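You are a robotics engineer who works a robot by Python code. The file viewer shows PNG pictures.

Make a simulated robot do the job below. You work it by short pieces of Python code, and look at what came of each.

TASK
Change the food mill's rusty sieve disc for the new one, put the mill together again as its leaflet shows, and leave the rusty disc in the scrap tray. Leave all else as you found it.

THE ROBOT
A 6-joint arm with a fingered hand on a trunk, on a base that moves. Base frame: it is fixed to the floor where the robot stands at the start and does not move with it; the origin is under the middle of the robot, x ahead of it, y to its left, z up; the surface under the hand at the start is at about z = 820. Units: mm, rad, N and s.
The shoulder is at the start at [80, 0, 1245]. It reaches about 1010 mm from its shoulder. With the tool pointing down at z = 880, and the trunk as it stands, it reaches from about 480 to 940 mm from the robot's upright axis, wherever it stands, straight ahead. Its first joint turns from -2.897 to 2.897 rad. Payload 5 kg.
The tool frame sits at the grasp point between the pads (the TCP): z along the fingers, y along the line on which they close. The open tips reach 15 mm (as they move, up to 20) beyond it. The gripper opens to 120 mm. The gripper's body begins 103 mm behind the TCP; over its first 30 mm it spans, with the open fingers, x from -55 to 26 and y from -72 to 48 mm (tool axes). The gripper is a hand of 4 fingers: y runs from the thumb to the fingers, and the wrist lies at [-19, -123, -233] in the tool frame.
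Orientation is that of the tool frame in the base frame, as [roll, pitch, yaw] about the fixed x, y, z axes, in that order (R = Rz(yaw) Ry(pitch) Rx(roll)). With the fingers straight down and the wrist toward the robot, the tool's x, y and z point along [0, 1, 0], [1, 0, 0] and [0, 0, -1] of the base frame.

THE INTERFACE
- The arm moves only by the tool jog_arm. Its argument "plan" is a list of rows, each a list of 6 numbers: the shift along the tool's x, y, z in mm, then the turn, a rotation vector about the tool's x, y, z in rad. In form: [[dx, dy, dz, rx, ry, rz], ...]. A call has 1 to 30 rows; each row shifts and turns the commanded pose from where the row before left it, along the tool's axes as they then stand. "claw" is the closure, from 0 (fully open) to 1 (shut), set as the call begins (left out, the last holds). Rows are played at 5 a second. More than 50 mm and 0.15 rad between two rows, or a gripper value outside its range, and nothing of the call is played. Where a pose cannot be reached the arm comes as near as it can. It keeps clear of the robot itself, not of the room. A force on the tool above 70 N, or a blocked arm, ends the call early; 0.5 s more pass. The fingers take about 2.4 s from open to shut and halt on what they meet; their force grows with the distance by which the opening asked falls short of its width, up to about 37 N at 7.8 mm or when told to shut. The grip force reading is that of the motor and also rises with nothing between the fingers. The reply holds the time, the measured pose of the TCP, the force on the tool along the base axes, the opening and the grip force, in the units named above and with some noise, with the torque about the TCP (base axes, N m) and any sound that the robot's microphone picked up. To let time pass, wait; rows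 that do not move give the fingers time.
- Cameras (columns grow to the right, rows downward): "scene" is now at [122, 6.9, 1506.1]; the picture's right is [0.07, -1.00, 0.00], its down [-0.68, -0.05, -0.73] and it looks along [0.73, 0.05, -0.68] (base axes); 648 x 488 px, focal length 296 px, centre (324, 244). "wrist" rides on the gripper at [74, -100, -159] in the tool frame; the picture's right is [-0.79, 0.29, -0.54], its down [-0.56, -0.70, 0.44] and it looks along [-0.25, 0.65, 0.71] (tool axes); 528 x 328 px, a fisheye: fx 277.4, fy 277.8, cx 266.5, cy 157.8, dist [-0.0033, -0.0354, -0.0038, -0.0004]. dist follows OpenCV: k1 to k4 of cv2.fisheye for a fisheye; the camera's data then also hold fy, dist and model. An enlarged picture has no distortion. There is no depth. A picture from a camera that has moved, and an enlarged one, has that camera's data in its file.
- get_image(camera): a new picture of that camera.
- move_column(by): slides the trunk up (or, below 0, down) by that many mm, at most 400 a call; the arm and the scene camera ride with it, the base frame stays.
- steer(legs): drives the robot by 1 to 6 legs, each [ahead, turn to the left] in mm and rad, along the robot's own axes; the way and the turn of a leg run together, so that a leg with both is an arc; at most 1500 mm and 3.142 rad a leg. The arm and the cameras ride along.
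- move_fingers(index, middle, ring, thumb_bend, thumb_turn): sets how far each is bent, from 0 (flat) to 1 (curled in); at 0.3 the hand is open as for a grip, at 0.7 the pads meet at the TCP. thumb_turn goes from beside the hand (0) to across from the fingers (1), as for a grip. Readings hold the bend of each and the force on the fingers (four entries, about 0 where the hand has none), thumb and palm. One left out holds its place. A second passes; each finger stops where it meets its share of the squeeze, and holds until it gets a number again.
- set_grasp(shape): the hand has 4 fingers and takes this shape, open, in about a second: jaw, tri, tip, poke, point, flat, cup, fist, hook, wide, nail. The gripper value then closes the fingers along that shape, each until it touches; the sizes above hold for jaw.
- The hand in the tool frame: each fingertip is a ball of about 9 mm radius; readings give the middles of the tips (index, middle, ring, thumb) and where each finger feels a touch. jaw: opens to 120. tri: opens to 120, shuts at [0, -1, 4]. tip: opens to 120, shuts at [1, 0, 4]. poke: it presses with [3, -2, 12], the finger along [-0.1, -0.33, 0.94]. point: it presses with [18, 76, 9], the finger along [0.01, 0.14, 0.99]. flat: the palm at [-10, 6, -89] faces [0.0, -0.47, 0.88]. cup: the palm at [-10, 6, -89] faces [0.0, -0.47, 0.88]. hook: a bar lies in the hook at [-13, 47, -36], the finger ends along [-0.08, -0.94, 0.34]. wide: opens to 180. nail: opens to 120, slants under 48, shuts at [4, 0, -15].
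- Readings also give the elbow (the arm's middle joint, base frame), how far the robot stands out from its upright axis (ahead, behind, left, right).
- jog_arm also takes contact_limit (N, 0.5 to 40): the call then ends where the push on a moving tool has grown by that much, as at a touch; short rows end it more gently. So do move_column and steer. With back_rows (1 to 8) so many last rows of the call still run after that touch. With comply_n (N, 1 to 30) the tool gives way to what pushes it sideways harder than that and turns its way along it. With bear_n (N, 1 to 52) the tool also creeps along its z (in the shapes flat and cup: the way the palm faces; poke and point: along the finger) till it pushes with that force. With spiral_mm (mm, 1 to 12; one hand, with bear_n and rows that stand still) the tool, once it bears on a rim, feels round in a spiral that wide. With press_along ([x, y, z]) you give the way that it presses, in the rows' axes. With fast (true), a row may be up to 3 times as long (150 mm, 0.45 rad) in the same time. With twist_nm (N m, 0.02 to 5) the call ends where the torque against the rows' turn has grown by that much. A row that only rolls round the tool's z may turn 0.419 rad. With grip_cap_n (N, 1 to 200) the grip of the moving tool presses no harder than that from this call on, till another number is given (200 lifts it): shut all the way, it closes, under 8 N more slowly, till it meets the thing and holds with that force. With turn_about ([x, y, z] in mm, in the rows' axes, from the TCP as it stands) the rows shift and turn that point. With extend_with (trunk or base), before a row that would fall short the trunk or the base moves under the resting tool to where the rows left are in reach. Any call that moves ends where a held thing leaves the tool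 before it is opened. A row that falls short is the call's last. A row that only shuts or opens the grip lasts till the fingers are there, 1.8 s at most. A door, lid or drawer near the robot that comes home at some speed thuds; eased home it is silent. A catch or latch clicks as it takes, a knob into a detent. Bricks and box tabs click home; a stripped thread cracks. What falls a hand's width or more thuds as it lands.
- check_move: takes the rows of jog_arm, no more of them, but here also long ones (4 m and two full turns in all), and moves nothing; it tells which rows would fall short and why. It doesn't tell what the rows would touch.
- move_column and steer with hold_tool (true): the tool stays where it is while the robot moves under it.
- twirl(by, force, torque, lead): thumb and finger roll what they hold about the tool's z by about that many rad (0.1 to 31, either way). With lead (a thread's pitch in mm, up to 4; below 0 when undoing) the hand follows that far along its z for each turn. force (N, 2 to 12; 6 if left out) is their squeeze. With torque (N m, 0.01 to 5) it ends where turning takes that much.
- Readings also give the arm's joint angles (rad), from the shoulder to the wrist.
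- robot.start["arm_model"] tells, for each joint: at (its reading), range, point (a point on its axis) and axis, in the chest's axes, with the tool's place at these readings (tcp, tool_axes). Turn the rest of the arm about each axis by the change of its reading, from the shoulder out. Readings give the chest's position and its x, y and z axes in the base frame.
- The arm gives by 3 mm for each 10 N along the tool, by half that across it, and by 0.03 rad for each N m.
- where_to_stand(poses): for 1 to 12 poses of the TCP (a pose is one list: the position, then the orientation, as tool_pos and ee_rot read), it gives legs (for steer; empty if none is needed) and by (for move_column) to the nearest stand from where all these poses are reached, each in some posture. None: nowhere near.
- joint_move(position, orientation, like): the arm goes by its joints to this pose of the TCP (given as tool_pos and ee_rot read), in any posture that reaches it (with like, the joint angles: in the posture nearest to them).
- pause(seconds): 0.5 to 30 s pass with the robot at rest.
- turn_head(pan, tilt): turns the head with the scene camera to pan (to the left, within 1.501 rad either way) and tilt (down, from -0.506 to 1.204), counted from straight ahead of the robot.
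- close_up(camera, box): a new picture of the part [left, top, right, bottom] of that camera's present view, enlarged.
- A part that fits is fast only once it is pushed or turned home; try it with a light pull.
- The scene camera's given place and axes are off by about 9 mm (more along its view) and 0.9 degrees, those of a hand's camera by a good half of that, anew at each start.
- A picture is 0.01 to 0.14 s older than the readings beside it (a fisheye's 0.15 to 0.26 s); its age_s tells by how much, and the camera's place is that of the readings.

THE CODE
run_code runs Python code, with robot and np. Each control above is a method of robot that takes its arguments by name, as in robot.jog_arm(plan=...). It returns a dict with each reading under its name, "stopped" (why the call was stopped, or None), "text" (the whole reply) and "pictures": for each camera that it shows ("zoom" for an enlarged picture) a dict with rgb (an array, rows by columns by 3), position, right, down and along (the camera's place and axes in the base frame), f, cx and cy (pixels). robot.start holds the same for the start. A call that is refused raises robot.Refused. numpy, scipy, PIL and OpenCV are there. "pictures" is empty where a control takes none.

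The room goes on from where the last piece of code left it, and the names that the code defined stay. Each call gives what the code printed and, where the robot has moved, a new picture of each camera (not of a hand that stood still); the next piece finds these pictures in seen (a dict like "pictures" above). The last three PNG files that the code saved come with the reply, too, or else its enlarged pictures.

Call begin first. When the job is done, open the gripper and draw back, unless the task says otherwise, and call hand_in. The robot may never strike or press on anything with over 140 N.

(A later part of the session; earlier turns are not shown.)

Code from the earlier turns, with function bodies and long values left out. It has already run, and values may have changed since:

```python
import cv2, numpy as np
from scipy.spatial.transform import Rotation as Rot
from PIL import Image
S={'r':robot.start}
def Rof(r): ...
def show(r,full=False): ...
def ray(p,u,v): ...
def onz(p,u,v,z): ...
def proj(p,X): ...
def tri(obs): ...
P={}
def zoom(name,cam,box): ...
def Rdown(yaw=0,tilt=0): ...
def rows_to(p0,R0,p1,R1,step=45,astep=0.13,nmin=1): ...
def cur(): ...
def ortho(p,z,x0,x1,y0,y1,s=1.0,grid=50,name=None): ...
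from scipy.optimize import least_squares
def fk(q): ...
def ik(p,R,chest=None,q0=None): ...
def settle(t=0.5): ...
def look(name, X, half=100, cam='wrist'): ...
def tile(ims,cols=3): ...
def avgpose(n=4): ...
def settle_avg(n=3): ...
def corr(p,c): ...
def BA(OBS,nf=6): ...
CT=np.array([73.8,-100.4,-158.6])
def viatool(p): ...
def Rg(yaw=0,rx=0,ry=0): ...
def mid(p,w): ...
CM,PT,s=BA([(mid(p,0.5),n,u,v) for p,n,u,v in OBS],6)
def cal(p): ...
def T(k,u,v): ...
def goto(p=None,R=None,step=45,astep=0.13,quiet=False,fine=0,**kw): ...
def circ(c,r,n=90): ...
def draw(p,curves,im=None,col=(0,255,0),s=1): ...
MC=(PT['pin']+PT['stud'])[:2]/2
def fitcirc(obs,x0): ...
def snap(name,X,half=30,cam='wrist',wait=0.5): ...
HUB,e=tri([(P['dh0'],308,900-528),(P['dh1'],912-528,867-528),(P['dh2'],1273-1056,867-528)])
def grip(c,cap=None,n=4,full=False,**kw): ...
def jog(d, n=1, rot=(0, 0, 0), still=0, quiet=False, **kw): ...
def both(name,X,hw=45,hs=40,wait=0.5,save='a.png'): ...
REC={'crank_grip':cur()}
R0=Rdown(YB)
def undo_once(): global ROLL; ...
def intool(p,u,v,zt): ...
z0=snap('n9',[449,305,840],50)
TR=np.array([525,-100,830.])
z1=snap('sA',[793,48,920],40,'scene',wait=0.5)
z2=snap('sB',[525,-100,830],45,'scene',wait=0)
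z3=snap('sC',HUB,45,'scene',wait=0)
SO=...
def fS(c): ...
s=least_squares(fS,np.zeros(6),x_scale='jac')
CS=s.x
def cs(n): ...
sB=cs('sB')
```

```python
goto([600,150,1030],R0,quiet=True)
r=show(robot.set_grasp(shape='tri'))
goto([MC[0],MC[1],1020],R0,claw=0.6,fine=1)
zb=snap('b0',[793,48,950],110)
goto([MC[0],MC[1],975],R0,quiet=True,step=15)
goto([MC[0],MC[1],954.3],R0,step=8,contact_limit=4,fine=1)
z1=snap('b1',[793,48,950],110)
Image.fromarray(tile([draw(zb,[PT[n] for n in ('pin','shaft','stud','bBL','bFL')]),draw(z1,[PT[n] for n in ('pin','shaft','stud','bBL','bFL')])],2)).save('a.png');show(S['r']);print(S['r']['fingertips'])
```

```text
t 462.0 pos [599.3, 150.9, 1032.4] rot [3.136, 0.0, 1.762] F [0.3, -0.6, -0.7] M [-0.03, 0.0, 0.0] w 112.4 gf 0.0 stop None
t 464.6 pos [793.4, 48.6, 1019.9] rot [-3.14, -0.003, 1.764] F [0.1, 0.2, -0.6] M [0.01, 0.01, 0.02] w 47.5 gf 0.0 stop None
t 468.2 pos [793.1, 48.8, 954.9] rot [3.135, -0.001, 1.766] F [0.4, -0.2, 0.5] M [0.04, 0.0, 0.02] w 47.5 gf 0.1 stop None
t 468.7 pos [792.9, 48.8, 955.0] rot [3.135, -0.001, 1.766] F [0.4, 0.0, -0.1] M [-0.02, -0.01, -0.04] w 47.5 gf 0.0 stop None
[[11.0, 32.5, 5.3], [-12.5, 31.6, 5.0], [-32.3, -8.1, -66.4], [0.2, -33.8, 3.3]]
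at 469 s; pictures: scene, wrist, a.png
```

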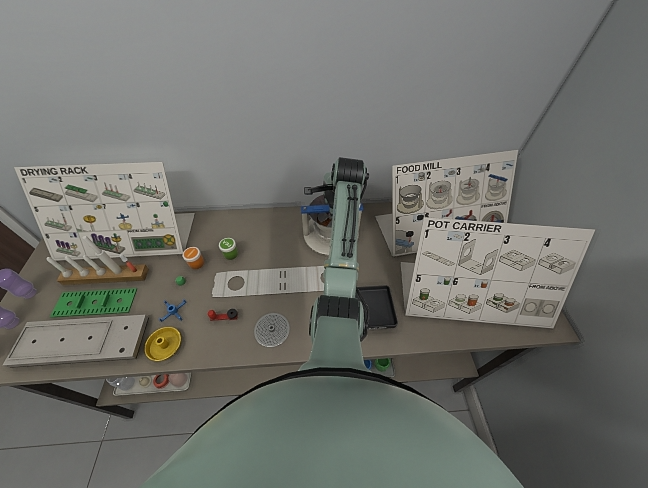

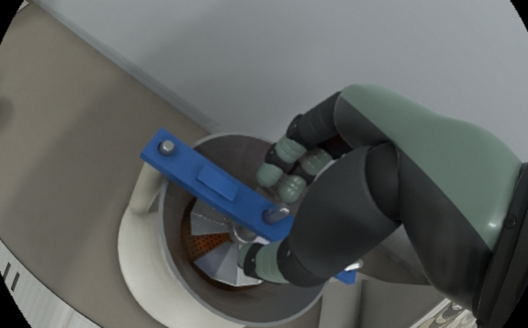

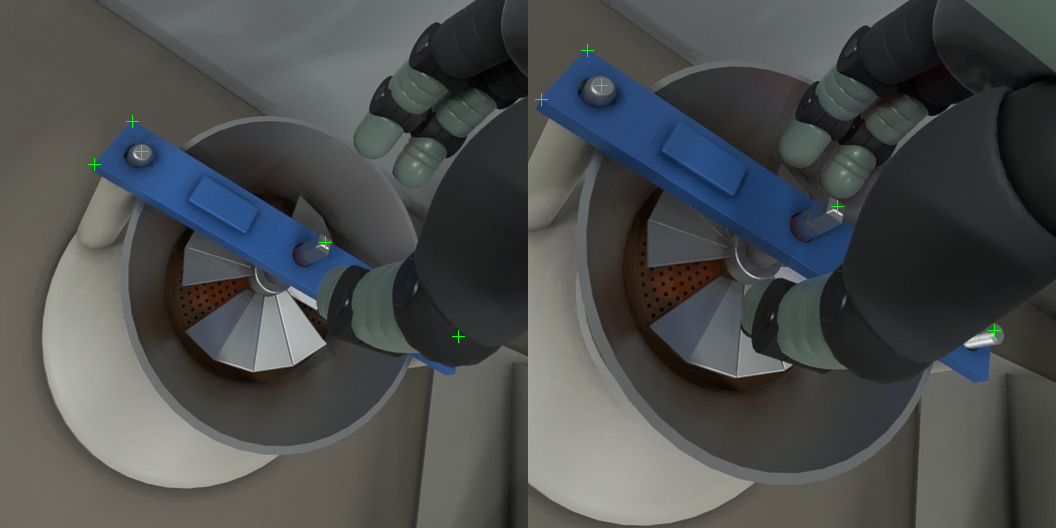

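```python
r=jog([0,0,-0.8],1,still=1,quiet=True)
r=grip(1.0,15);print(r['touch'],r['mean force'])
REC['bar_grip']=cur()
z0=snap('b2',[793,48,950],115)
r=jog([0,0,6],4,still=3,contact_limit=6);print(r['mean force'],r['touch'])
z1=snap('b3',[793,48,955],115)
Image.fromarray(tile([z0['rgb'],z1['rgb']],2)).save('a.png')
```

```text
t 471.4 pos [793.9, 48.5, 954.1] rot [3.135, -0.001, 1.766] F [-0.7, 0.2, 0.1] M [-0.01, 0.0, -0.01] w 20.3 gf 14.7 stop None
tips [[10.7, 17.1, 4.5], [-12.4, 18.0, 5.7], [-31.9, -7.1, -74.7], [0.2, -22.6, 3.5]] ff [7.5, 6.4, 0.0, 0.0, 14.0, 0.0]
[[10.9, 11.1, 4.8], [-11.8, 10.7, 5.3], None, [0.4, -15.4, 3.3]] [0.08, 0.08, 0.27]
t 473.5 pos [793.9, 48.2, 960.9] rot [3.135, -0.001, 1.766] F [-0.2, 0.0, -0.6] M [-0.04, 0.0, -0.02] w 20.3 gf 14.6 stop None
[0.25, -0.81, -0.73] [[11.2, 11.3, 5.4], [-11.9, 10.6, 4.8], None, [0.0, -14.8, 3.6]]
at 474 s; pictures: scene, wrist, a.png
```

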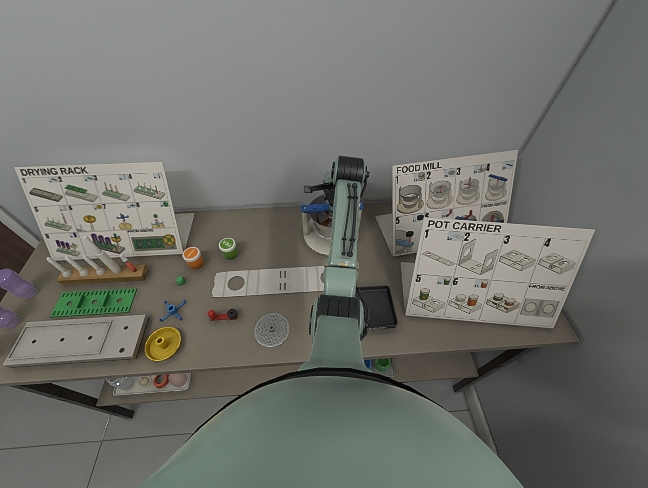

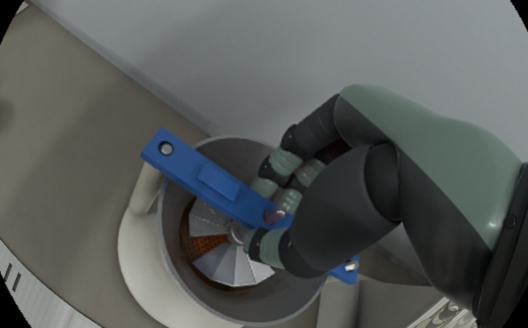

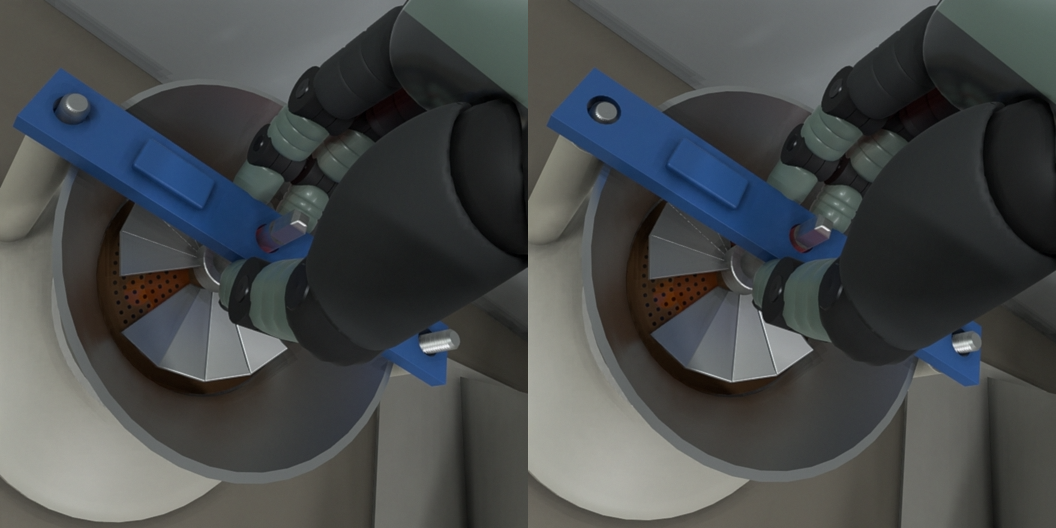

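```python
ims=[]
for k,d in enumerate((9,9,9,12)):
    r=jog([0,0,d],5,still=3,contact_limit=6);print(r['mean force'])
    REC['bar_up%d'%k]=cur()
    ims.append(snap('b4%d'%k,cur()[0]-[0,0,5],115)['rgb'])
    if r['stopped']: break
Image.fromarray(tile(ims,2)).save('a.png')
```

```text
t 475.8 pos [793.8, 49.2, 969.4] rot [3.135, -0.001, 1.766] F [0.0, 0.0, -0.7] M [0.0, -0.04, 0.03] w 20.2 gf 15.4 stop None
[-0.02, 0.03, -0.54]
t 478.1 pos [794.4, 48.8, 977.6] rot [3.135, -0.001, 1.766] F [-0.8, 1.0, -0.9] M [0.01, -0.03, 0.03] w 20.2 gf 14.7 stop None
[0.18, -0.19, -0.86]
t 480.4 pos [793.3, 48.1, 987.0] rot [3.135, -0.001, 1.766] F [0.3, -0.3, -0.5] M [-0.03, -0.02, 0.01] w 20.2 gf 14.7 stop None
[-0.11, -0.09, -0.71]
t 482.7 pos [794.1, 48.3, 999.9] rot [3.135, -0.001, 1.766] F [-0.3, -0.8, -0.4] M [0.0, 0.01, 0.0] w 20.2 gf 15.1 stop None
[0.06, -0.25, -0.61]
at 483 s; pictures: scene, wrist, a.png
```

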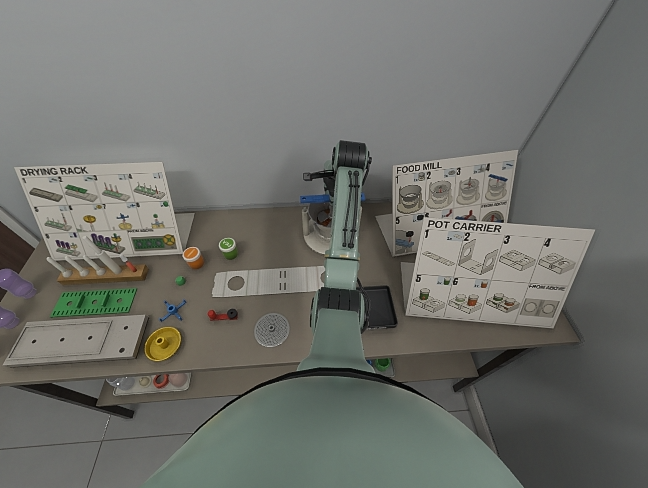

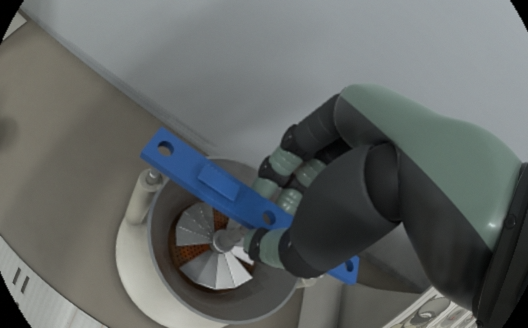

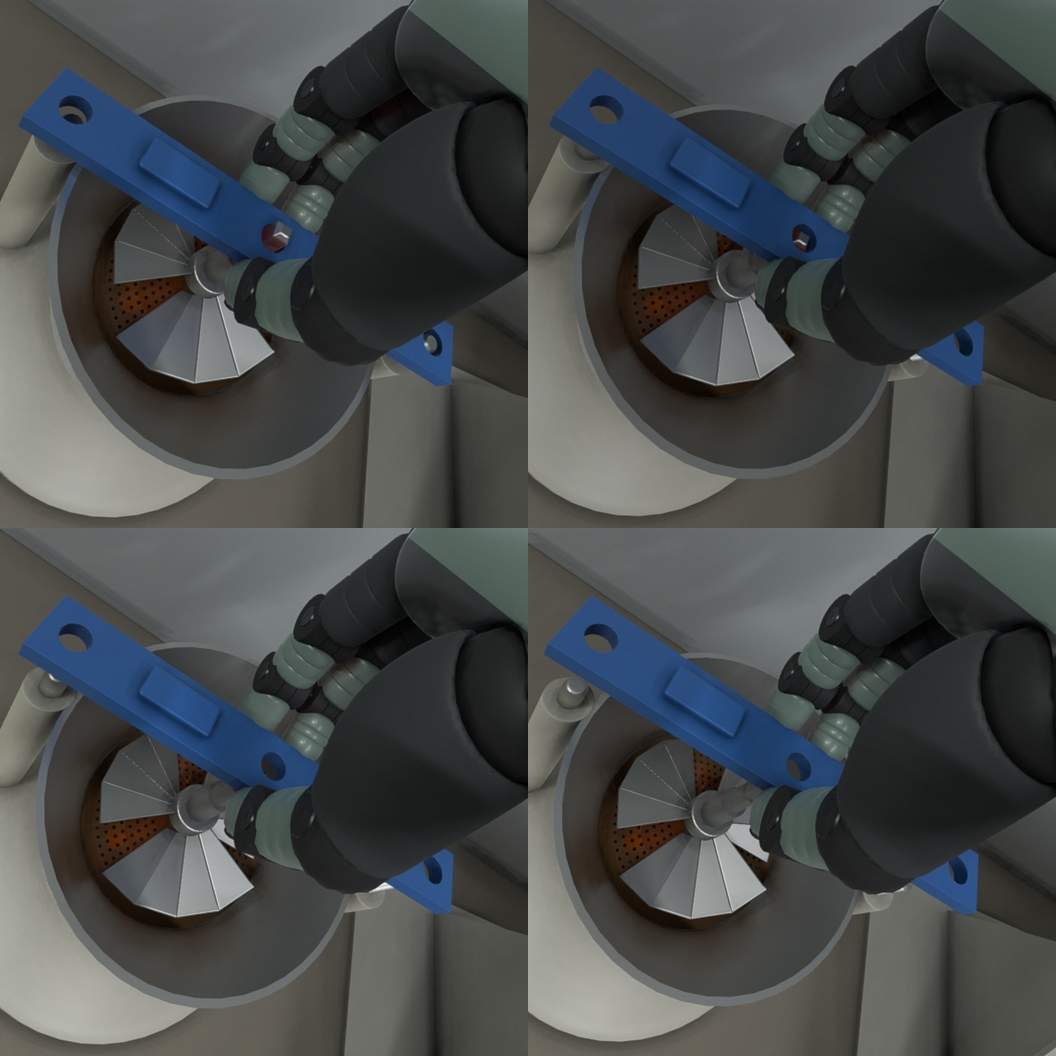

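```python
goto([790,48,1015],R0,quiet=True,step=10)
goto([620,20,1010],R0,quiet=True,step=25)
goto([520,-60,900],R0,quiet=True,step=25)
goto([516,-78,868],R0,step=10,fine=1)
both('b5',cur()[0]-[0,0,20],140,60)
```

```text
t 489.8 pos [516.7, -78.9, 868.4] rot [-3.138, -0.003, 1.762] F [-0.3, -0.5, -1.1] M [-0.01, 0.01, 0.0] w 20.2 gf 15.3 stop None
at 490 s; pictures: scene, wrist, a.png
```

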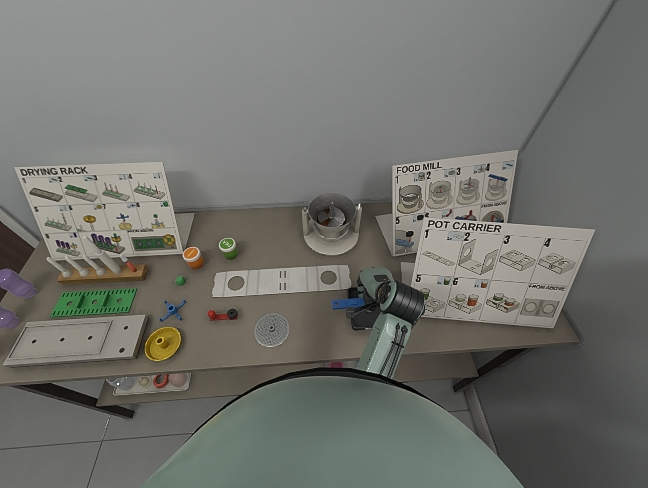

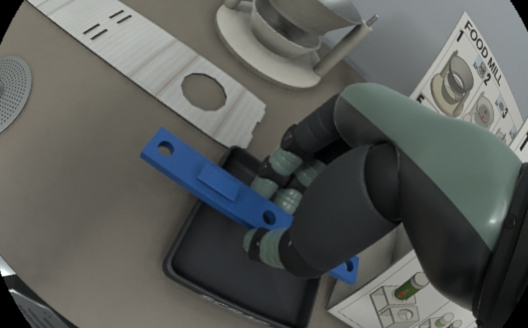

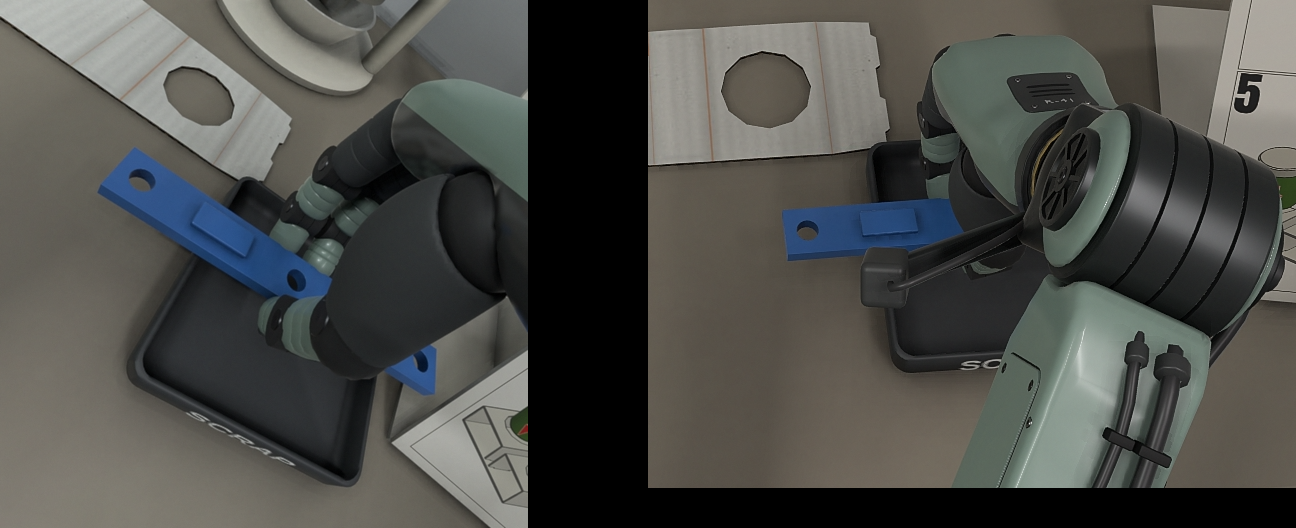

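```python
r=jog([0,0,-12],4,contact_limit=3)
r=jog([0,0,-16],16,contact_limit=2.0)
r=settle(0.6);show(r);print(r['mean force'],r['touch'])
z=snap('b6',cur()[0]-[0,0,5],130,wait=0)
```

```text
t 491.5 pos [516.4, -79.1, 858.3] rot [-3.138, -0.003, 1.762] F [0.4, 0.1, -0.7] M [-0.02, -0.02, -0.02] w 20.5 gf 14.7 stop None
t 494.3 pos [516.9, -78.4, 848.9] rot [-3.138, -0.003, 1.762] F [0.1, -0.6, 0.3] M [0.02, -0.02, -0.02] w 19.9 gf 14.5 stop stopped in row 11: the force on the tool changed by as much as was asked; the commanded pose now lies on the row's line, as far along as the tool got
t 494.9 pos [516.5, -78.6, 850.1] rot [-3.138, -0.003, 1.762] F [-0.1, -0.8, 0.3] M [-0.02, 0.01, 0.01] w 19.9 gf 14.6 stop None
[0.18, -0.1, 0.7] [[11.7, 11.3, 4.7], [-10.6, 11.3, 3.9], None, [1.5, -15.4, 3.0]]
at 495 s; pictures: scene, wrist, 407_zoom.png
```

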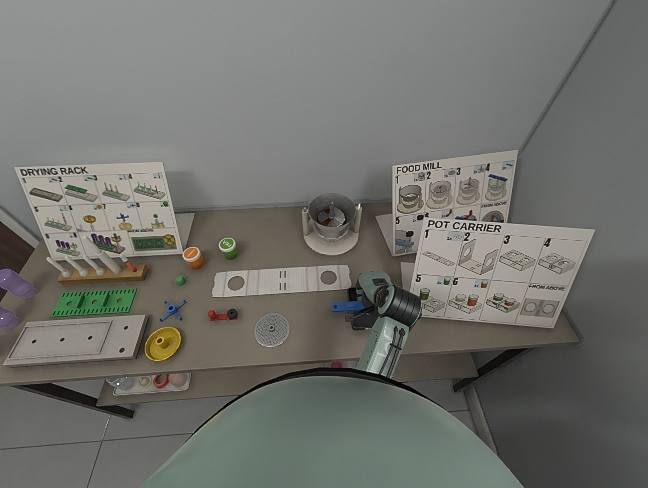

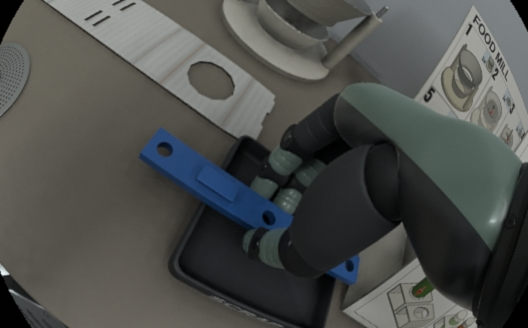

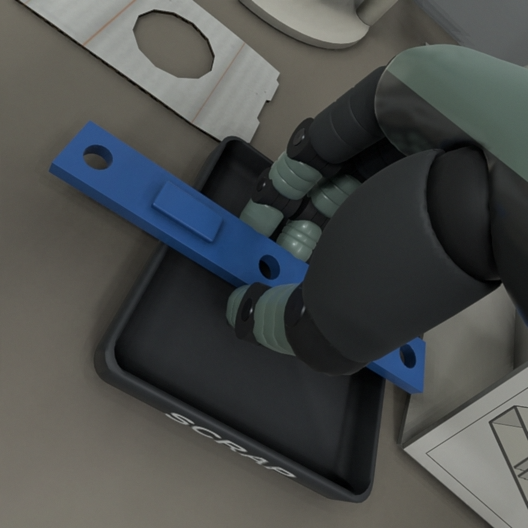

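```python
REC['bar_park']=cur()
r=grip(0.62,n=3)
zb=snap('b7',cur()[0]-[0,0,5],130,wait=0)
r=jog([0,0,50],4)
goto([560,-30,1000],R0,quiet=True)
RO=np.array([793.3,48.2,930])
ims=[]
for k,(p,yaw) in enumerate([([700,-10,1010],0.19),([740,60,1020],-0.7),([790,-10,1030],0.8)]):
    goto(p,Rdown(yaw),quiet=True);ims.append(snap('r%d'%k,RO,60,wait=0.8)['rgb'])
Image.fromarray(tile([zb['rgb']]+ims,2)).save('a.png')
```

```text
t 496.6 pos [516.5, -78.5, 850.0] rot [-3.138, -0.003, 1.762] F [0.0, -0.3, -0.4] M [-0.03, -0.02, 0.06] w 45.8 gf 0.1 stop None
tips [[12.2, 31.4, 6.0], [-10.8, 31.9, 5.3], [-32.8, -7.8, -66.5], [0.6, -32.9, 3.3]] ff [0.0, 0.1, 0.1, 0.1, 0.0, 0.0]
t 497.9 pos [516.8, -80.2, 900.0] rot [-3.14, -0.003, 1.762] F [-0.7, 0.3, 0.2] M [-0.01, -0.01, 0.01] w 45.8 gf 0.1 stop None
at 507 s; pictures: scene, wrist, a.png
```

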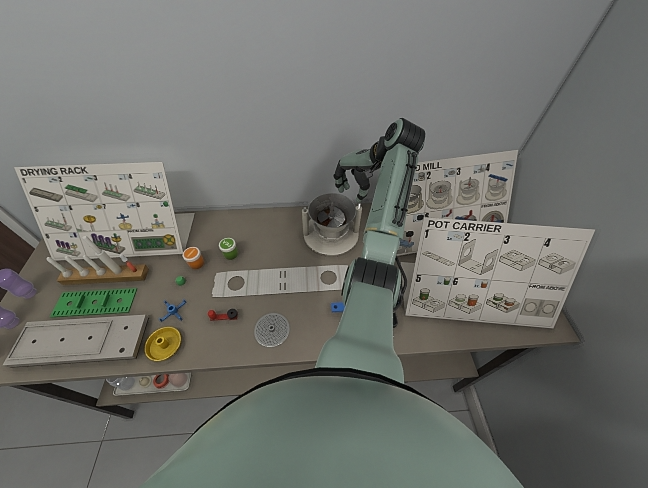

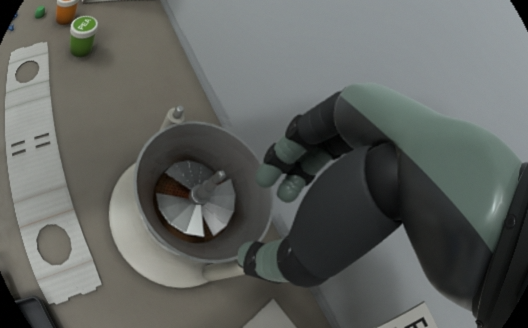

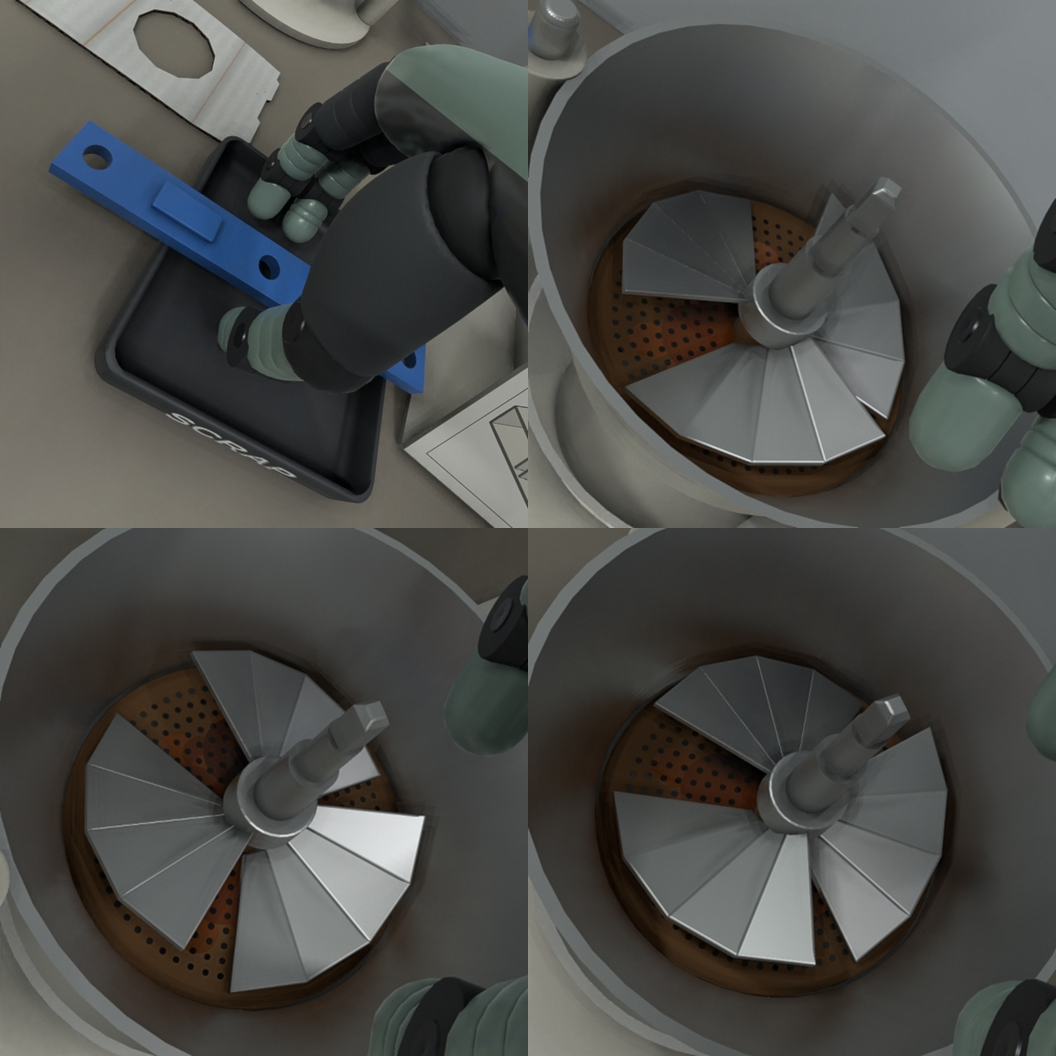

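```python
def Q(k,u,v): return (P['r%d'%k],u%528,v%528)
for n,o in dict(top=[(0,890,185),(1,376,713),(2,897,707)],hub=[(0,789,298),(1,274,796),(2,806,790)],A1=[(0,885,437),(1,424,817),(2,814,964)],A0=[(0,627,386),(1,232,991),(2,615,792)],B1=[(0,623,292),(1,185,949),(2,656,706)],B0=[(0,752,201),(1,118,714)],C0=[(0,888,417),(1,380,774),(2,857,960)],C1=[(0,833,195),(1,192,651),(2,931,727)]).items():
    X,e=tri([Q(*a) for a in o]);print(n,X,e,np.linalg.norm(X[:2]-MC))
print('disc',fitcirc([Q(0,588,310),Q(0,800,497),Q(0,620,225),Q(0,880,460),Q(1,64,830),Q(1,250,1010),Q(1,150,682),Q(1,397,810),Q(1,110,945),Q(2,596,815),Q(2,790,997),Q(2,956,820),Q(2,650,940)],[793,48,890,50]))
ims=[]
for k in range(3):
    p=P['r%d'%k]
    ims.append(draw(p,[circ([793.6,48.2,z],r) for z,r in [(962,5),(945,7),(914,12),(888,50)]]))
Image.fromarray(tile(ims,3)).save('a.png')
```

```text
top [792.291  48.946 978.174] [0.9, 0.6, 0.4] 1.2328465529696329
hub [792.595  49.179 920.005] [0.6, 1.1, 0.7] 1.183561737009995
A1 [781.884   2.877 917.808] [1.0, 0.9, 0.7] 46.75096798609286
A0 [748.105  63.546 900.759] [0.8, 0.8, 0.5] 47.70969774219371
B1 [758.094  80.341 917.405] [1.1, 1.0, 0.5] 47.647842249980464
B0 [828.516  78.824 899.271] [0.4, 0.4] 46.66974300596323
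C0 [801.791   2.942 900.94 ] [0.9, 0.9, 0.5] 46.06652212921807
C1 [837.927  62.289 917.918] [1.3, 0.7, 1.0] 46.80802130151031
disc (array([793.442,  47.869, 899.958,  51.304]), np.float64(4.362002646904415))
at 507 s; pictures: a.png
```

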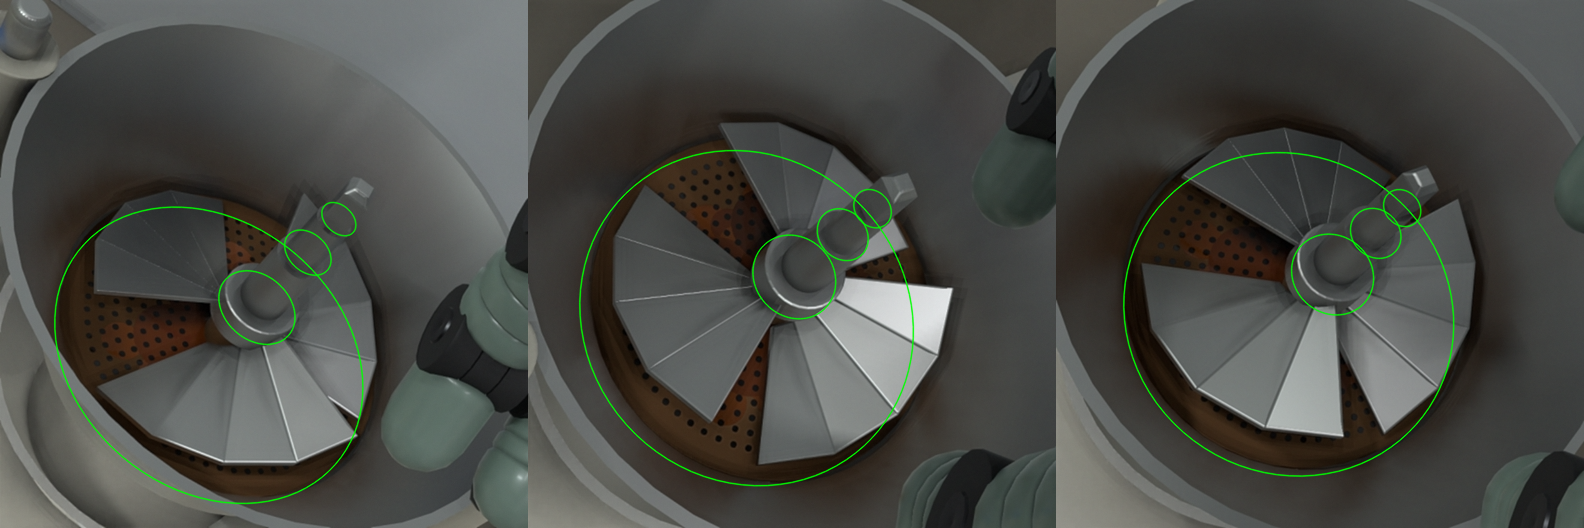

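```python
goto([785,40,1030],R0,quiet=True)
r=robot.set_grasp(shape='tip');S['r']=r
goto([793.3,48.0,1005],R0,claw=0.7,fine=1,step=15)
z0=snap('r3',[793,48,965],35)
goto([793.3,48.0,971.5],R0,step=8,contact_limit=3,fine=1)
z1=snap('r4',[793,48,965],35)
Image.fromarray(tile([draw(z,[np.array([793.3,48.2,976]),circ([793.3,48.2,960],5),circ([793.3,48.2,945],7)]) for z in (z0,z1)],2)).save('a.png');show(S['r'])
```

```text
t 511.4 pos [792.3, 46.6, 1005.1] rot [3.136, -0.004, 1.761] F [0.4, -0.1, 0.2] M [0.01, -0.01, -0.01] w 35.7 gf 0.1 stop None
t 514.6 pos [794.7, 47.7, 970.4] rot [-3.135, -0.005, 1.759] F [0.2, 0.4, 0.9] M [0.01, -0.02, 0.0] w 36.7 gf 0.0 stop None
t 515.1 pos [794.7, 47.8, 970.4] rot [-3.137, -0.005, 1.759] F [0.0, 0.5, 0.1] M [-0.01, -0.03, -0.01] w 36.7 gf 0.0 stop None
at 515 s; pictures: scene, wrist, a.png
```

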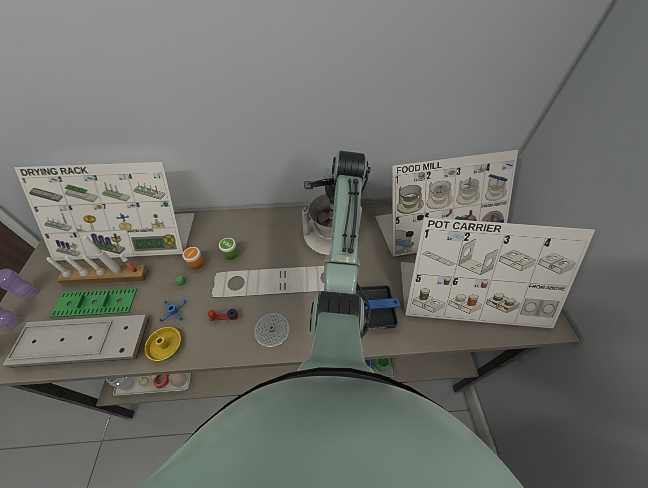

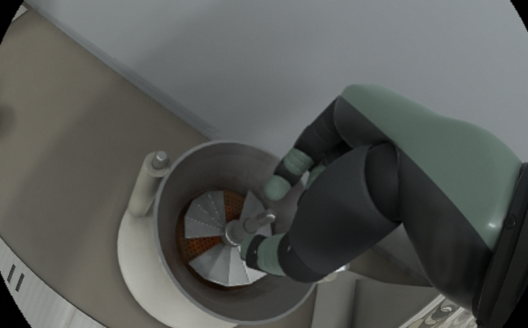

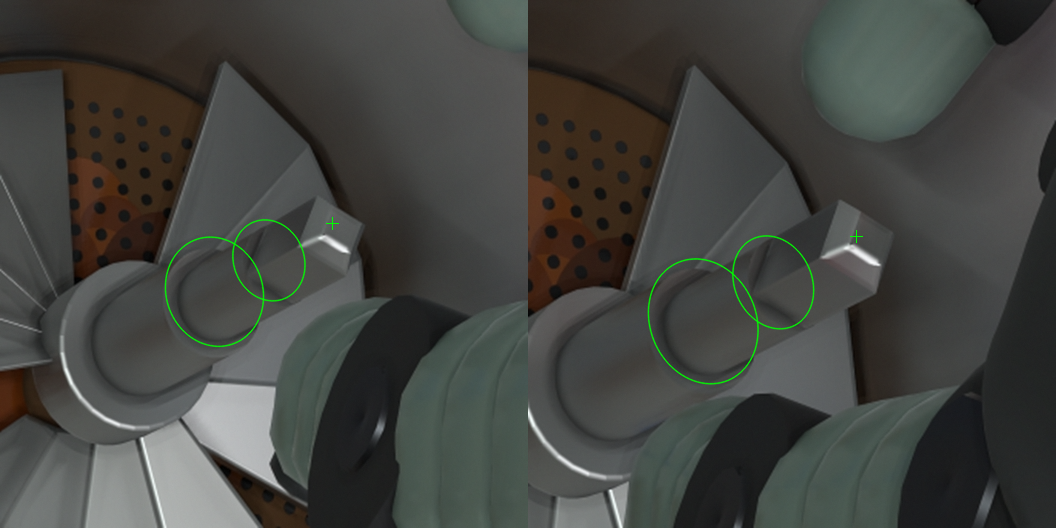

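```python
vs=[P['v%dpin'%k] for k in range(10)]
ACT=Rot.from_matrix(np.array([v['tR'].T@np.stack([v['right'],v['down'],v['along']],1) for v in vs])).mean().as_matrix()
CTm=np.mean([v['tR'].T@(v['position']-v['tp']) for v in vs],0);print(CTm)
CPT=(CT+CTm)/2+ACT@CM[:3];ACT2=ACT@Rot.from_rotvec(CM[3:]).as_matrix();print(CPT)
def tcam(p):
    q=dict(p);q['position']=CPT;q['right'],q['down'],q['along']=ACT2.T;return q
def intool(p,u,v,zt): return onz(tcam(p),u,v,zt)
print(intool(P['r4'],344,238,970.4-976.3),intool(P['r3'],338,226,1005.1-976.3))
print(intool(P['n6'],282,280,0))
z=P['r4'];tp=np.array(S['r']['fingertips'])
Image.fromarray(draw(tcam(z),[tp[0],tp[3],np.zeros(3)])).save('a.png');print(tp)
```

```text
[  73.797 -100.276 -158.46 ]
[  73.893 -103.708 -162.392]
[-1.007  0.176 -5.9  ] [ 0.398  0.611 28.8  ]
[-0.773 -1.98   0.   ]
[[  1.2  26.8   5.2]
 [-11.4  -3.5 -55. ]
 [-32.6  -8.2 -64.9]
 [  0.1 -28.    2.6]]
at 515 s; pictures: a.png
```

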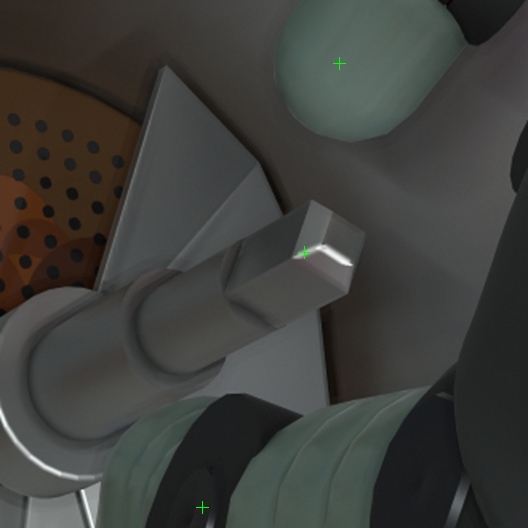

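```python
def tjog(d,n=1,rot=(0,0,0),still=1,quiet=False,**kw):
    row=[float(x)/n for x in list(d)+list(rot)]
    r=robot.jog_arm(plan=[row]*n+[[0]*6]*still,**kw);S['r']=r
    if not quiet or r['stopped']: show(r)
    return r
tjog([-1.7,0.8,-0.5])
z0=snap('r5',cur()[0]-[0,0,30],65)
r=grip(1.0,15);print(r['touch'],r['mean force'])
REC['rotor_grip']=cur()
z1=snap('r6',cur()[0]-[0,0,30],65)
r=jog([0,0,6],4,still=3,contact_limit=6);print(r['mean force'],r['touch'])
z2=snap('r7',cur()[0]-[0,0,30],65)
Image.fromarray(tile([z0['rgb'],z1['rgb'],z2['rgb']],3)).save('a.png')
```

```text
t 515.6 pos [795.6, 47.2, 971.6] rot [-3.137, -0.005, 1.759] F [-0.6, -0.1, -0.1] M [-0.03, -0.01, -0.01] w 36.7 gf 0.0 stop None
t 518.8 pos [795.6, 47.3, 971.3] rot [-3.137, -0.005, 1.759] F [1.1, 0.4, 0.1] M [0.01, -0.02, -0.01] w 4.1 gf 15.0 stop None
tips [[3.2, 8.7, 4.6], [-11.4, -4.4, -65.6], [-33.1, -7.5, -73.0], [-1.1, -11.4, 2.3]] ff [13.0, 0.0, 0.0, 0.0, 12.5, 0.1]
[[2.5, 1.9, 6.3], None, None, [-1.0, -5.3, 2.8]] [-0.06, 0.09, 0.14]
t 520.9 pos [795.7, 48.0, 976.2] rot [-3.137, -0.005, 1.759] F [-0.3, 0.2, -0.4] M [0.0, -0.03, -0.02] w 3.3 gf 14.8 stop None
[0.05, -0.21, -0.78] [[2.0, 2.4, 5.0], None, None, [-0.5, -4.7, 4.0]]
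at 521 s; pictures: scene, wrist, a.png
```

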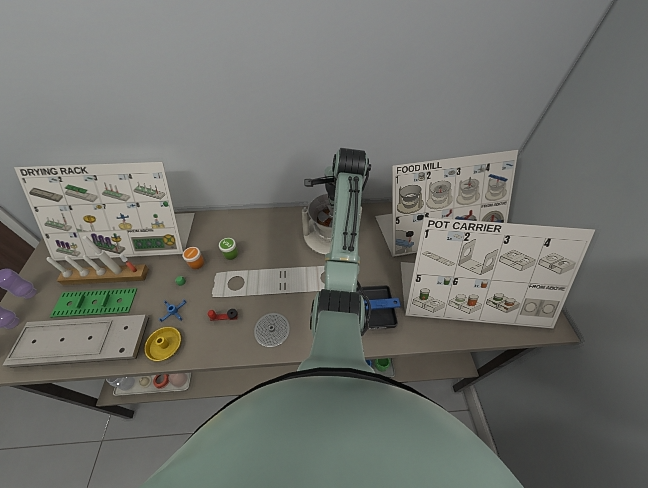

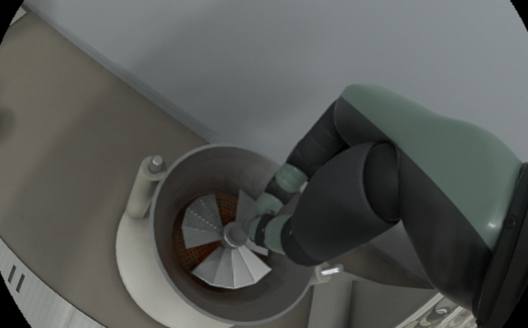

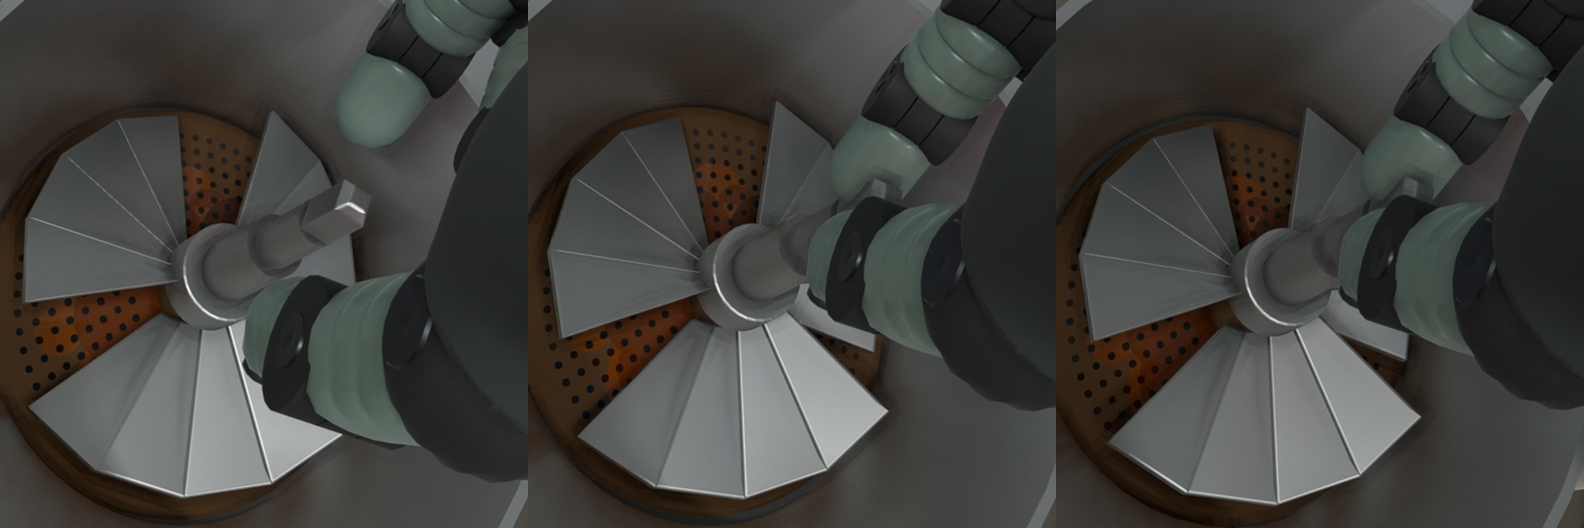

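```python
r=jog([0,0,14],7,still=3,contact_limit=6);print(r['mean force'],r['touch'])
z1=snap('r8',cur()[0]-[0,0,30],65)
r=jog([0,0,55],11,still=3,contact_limit=6);print(r['mean force'],r['touch'])
z2=snap('r9',cur()[0]-[0,0,30],65)
Image.fromarray(tile([z1['rgb'],z2['rgb']],2)).save('a.png')
```

```text
t 523.6 pos [794.3, 48.2, 990.4] rot [-3.137, -0.005, 1.759] F [0.4, -0.4, -0.8] M [-0.01, 0.0, 0.01] w 3.1 gf 14.9 stop None
[-0.28, 0.09, -0.53] [[2.3, 2.4, 5.5], None, None, [1.4, -5.3, 4.2]]
t 527.1 pos [795.6, 47.7, 1046.3] rot [-3.137, -0.005, 1.759] F [0.3, -0.4, -0.6] M [0.03, -0.01, 0.01] w 3.1 gf 14.9 stop None
[-0.23, -0.02, -0.63] [[2.3, 1.8, 5.9], None, None, [0.6, -4.9, 4.8]]
at 528 s; pictures: scene, wrist, a.png
```

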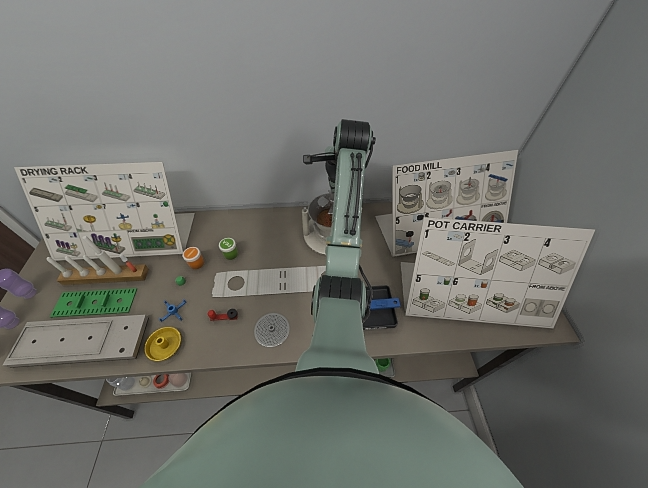

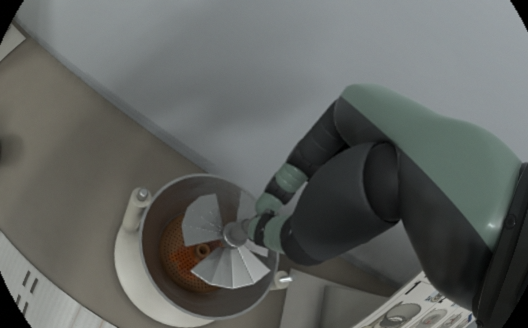

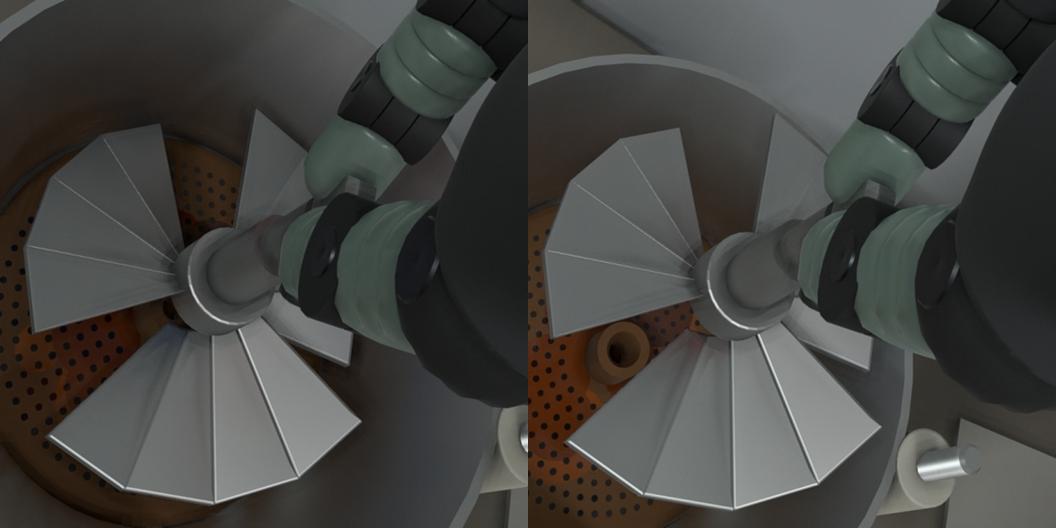

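```python
print(ik(np.array([425,62,836.]),R0),ik(np.array([425,62,900.]),R0),ik(np.array([421,183,836.]),R0))
goto([795,48,1062],R0,quiet=True,step=10)
goto([770,270,1062],R0,quiet=True,step=20)
goto([770,270,915],R0,step=20,fine=1)
z0,z1=both('r10',cur()[0]-[0,0,45],65,40,save=None)
r=jog([0,0,-8],4,contact_limit=2.0)
if not r['stopped']: r=jog([0,0,-20],20,contact_limit=1.5)
r=settle(0.6);show(r);print(r['mean force'],r['touch'])
z2,z3=both('r11',cur()[0]-[0,0,45],65,40,save=None,wait=0)
Image.fromarray(tile([z0['rgb'],z1['rgb'],z2['rgb'],z3['rgb']],2)).save('a.png')
```

```text
(array([-0.088, -0.36 ,  0.   ,  2.244,  0.065, -1.241, -0.102]), 0.0) (array([-0.088, -0.305,  0.   ,  2.402,  0.062, -1.454, -0.089]), 0.0) (array([-0.564, -0.265,  0.   ,  2.174, -0.23 , -1.304,  0.365]), 0.0)
t 534.3 pos [770.9, 270.7, 915.8] rot [3.141, -0.004, 1.759] F [0.1, 0.5, -0.8] M [-0.01, 0.0, 0.01] w 4.2 gf 14.9 stop None
t 535.9 pos [771.8, 269.6, 907.5] rot [3.141, -0.004, 1.759] F [0.2, -0.4, -1.1] M [-0.03, 0.0, -0.01] w 4.2 gf 14.6 stop None
t 539.7 pos [772.8, 270.5, 893.9] rot [3.141, -0.004, 1.759] F [0.0, 0.0, 1.1] M [0.03, 0.04, -0.03] w 4.1 gf 15.2 stop stopped in row 16: the force on the tool changed by as much as was asked; the commanded pose now lies on the row's line, as far along as the tool got
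t 540.3 pos [772.9, 270.5, 893.9] rot [3.141, -0.004, 1.759] F [0.2, 0.5, 0.5] M [0.0, -0.02, 0.01] w 4.1 gf 14.7 stop None
[-0.35, -0.06, 0.67] [[2.3, 3.1, 4.5], None, None, [1.1, -4.0, 3.9]]
at 540 s; pictures: scene, wrist, a.png
```

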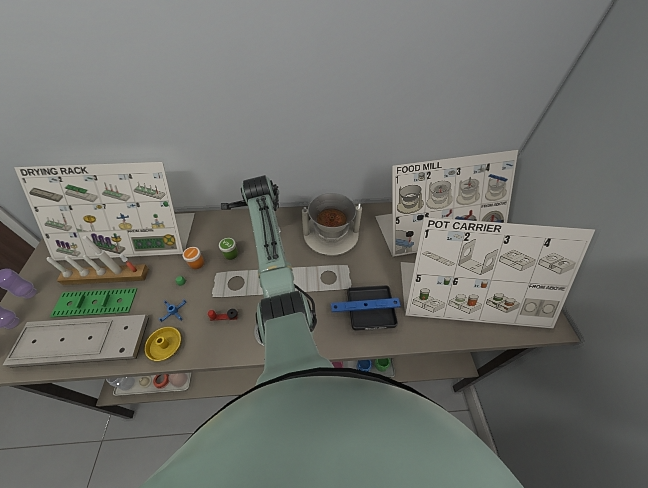

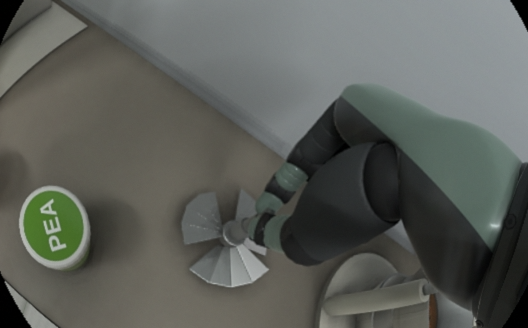

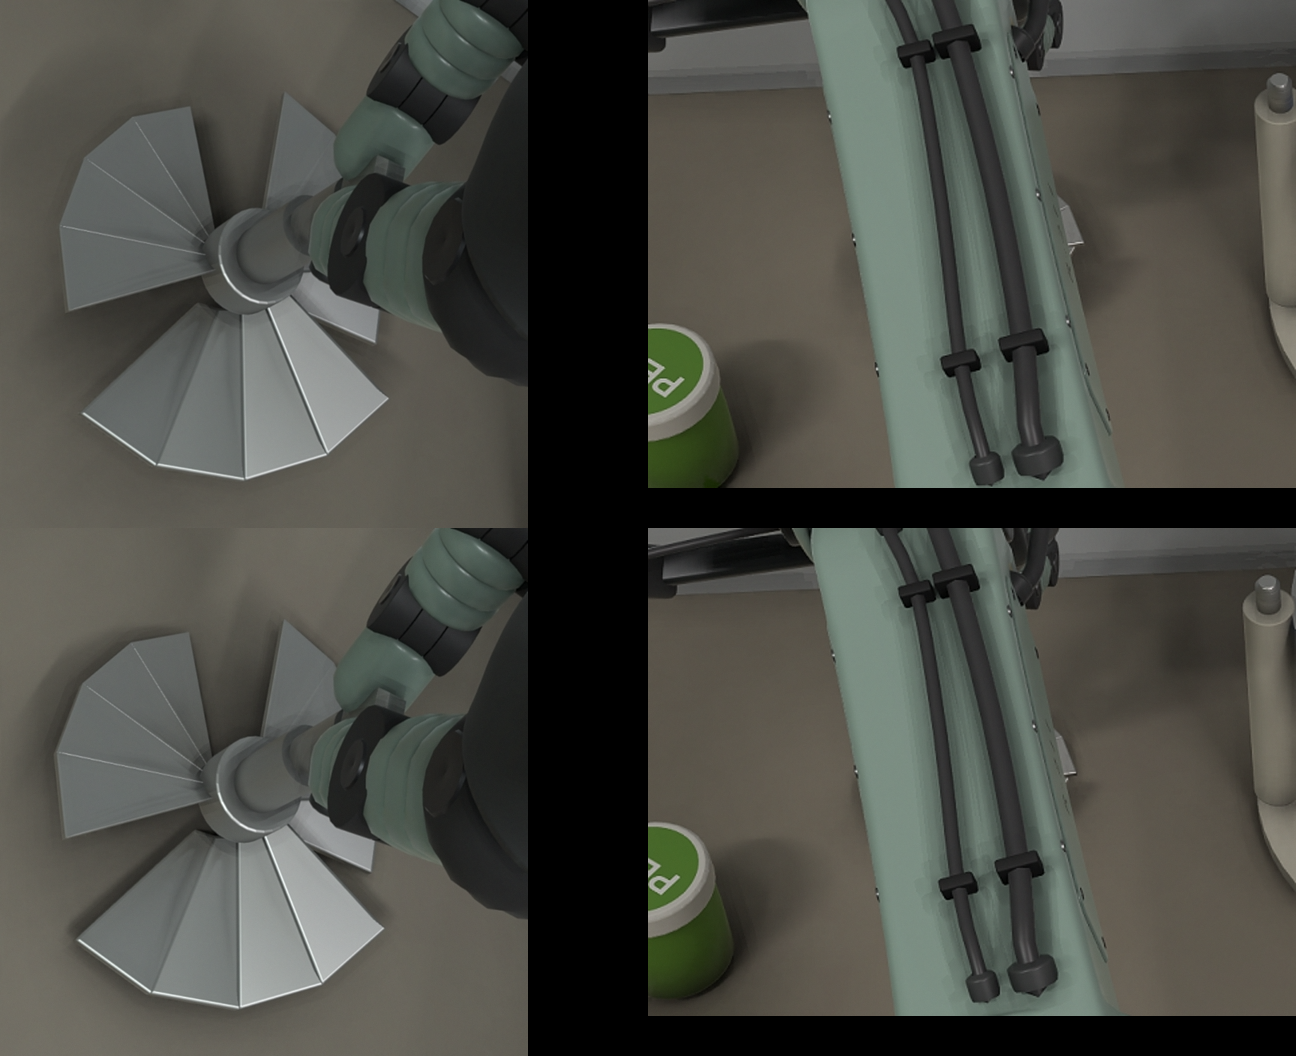

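```python
REC['rotor_park']=cur()
r=grip(0.7,n=4)
z0=snap('r12',cur()[0]-[0,0,45],65)
r=jog([0,0,40],4)
z1=snap('r13',[772,270,860],65)
goto([770,270,1020],R0,quiet=True)
ims=[z0['rgb'],z1['rgb']]
DO=np.array([793.3,48.2,903])
for k,(p,yaw) in enumerate([([790,-10,1010],0.19),([760,60,1000],-0.7)]):
    goto(p,Rdown(yaw),quiet=True);ims.append(snap('o%d'%k,DO,55,wait=0.8)['rgb'])
Image.fromarray(tile(ims,2)).save('a.png')
```

```text
t 542.5 pos [773.0, 270.5, 893.7] rot [3.141, -0.004, 1.759] F [1.0, 0.5, 0.2] M [0.01, 0.0, 0.01] w 36.3 gf 0.1 stop None
tips [[0.7, 27.4, 5.1], [-10.8, -3.5, -56.2], [-33.9, -9.0, -65.8], [-0.4, -27.2, 3.2]] ff [0.0, 0.1, 0.1, 0.0, 0.0, 0.0]
t 544.3 pos [771.0, 270.9, 934.2] rot [3.141, -0.004, 1.759] F [-0.3, -1.7, 0.1] M [-0.01, 0.0, 0.01] w 36.3 gf 0.0 stop None
at 551 s; pictures: scene, wrist, a.png
```

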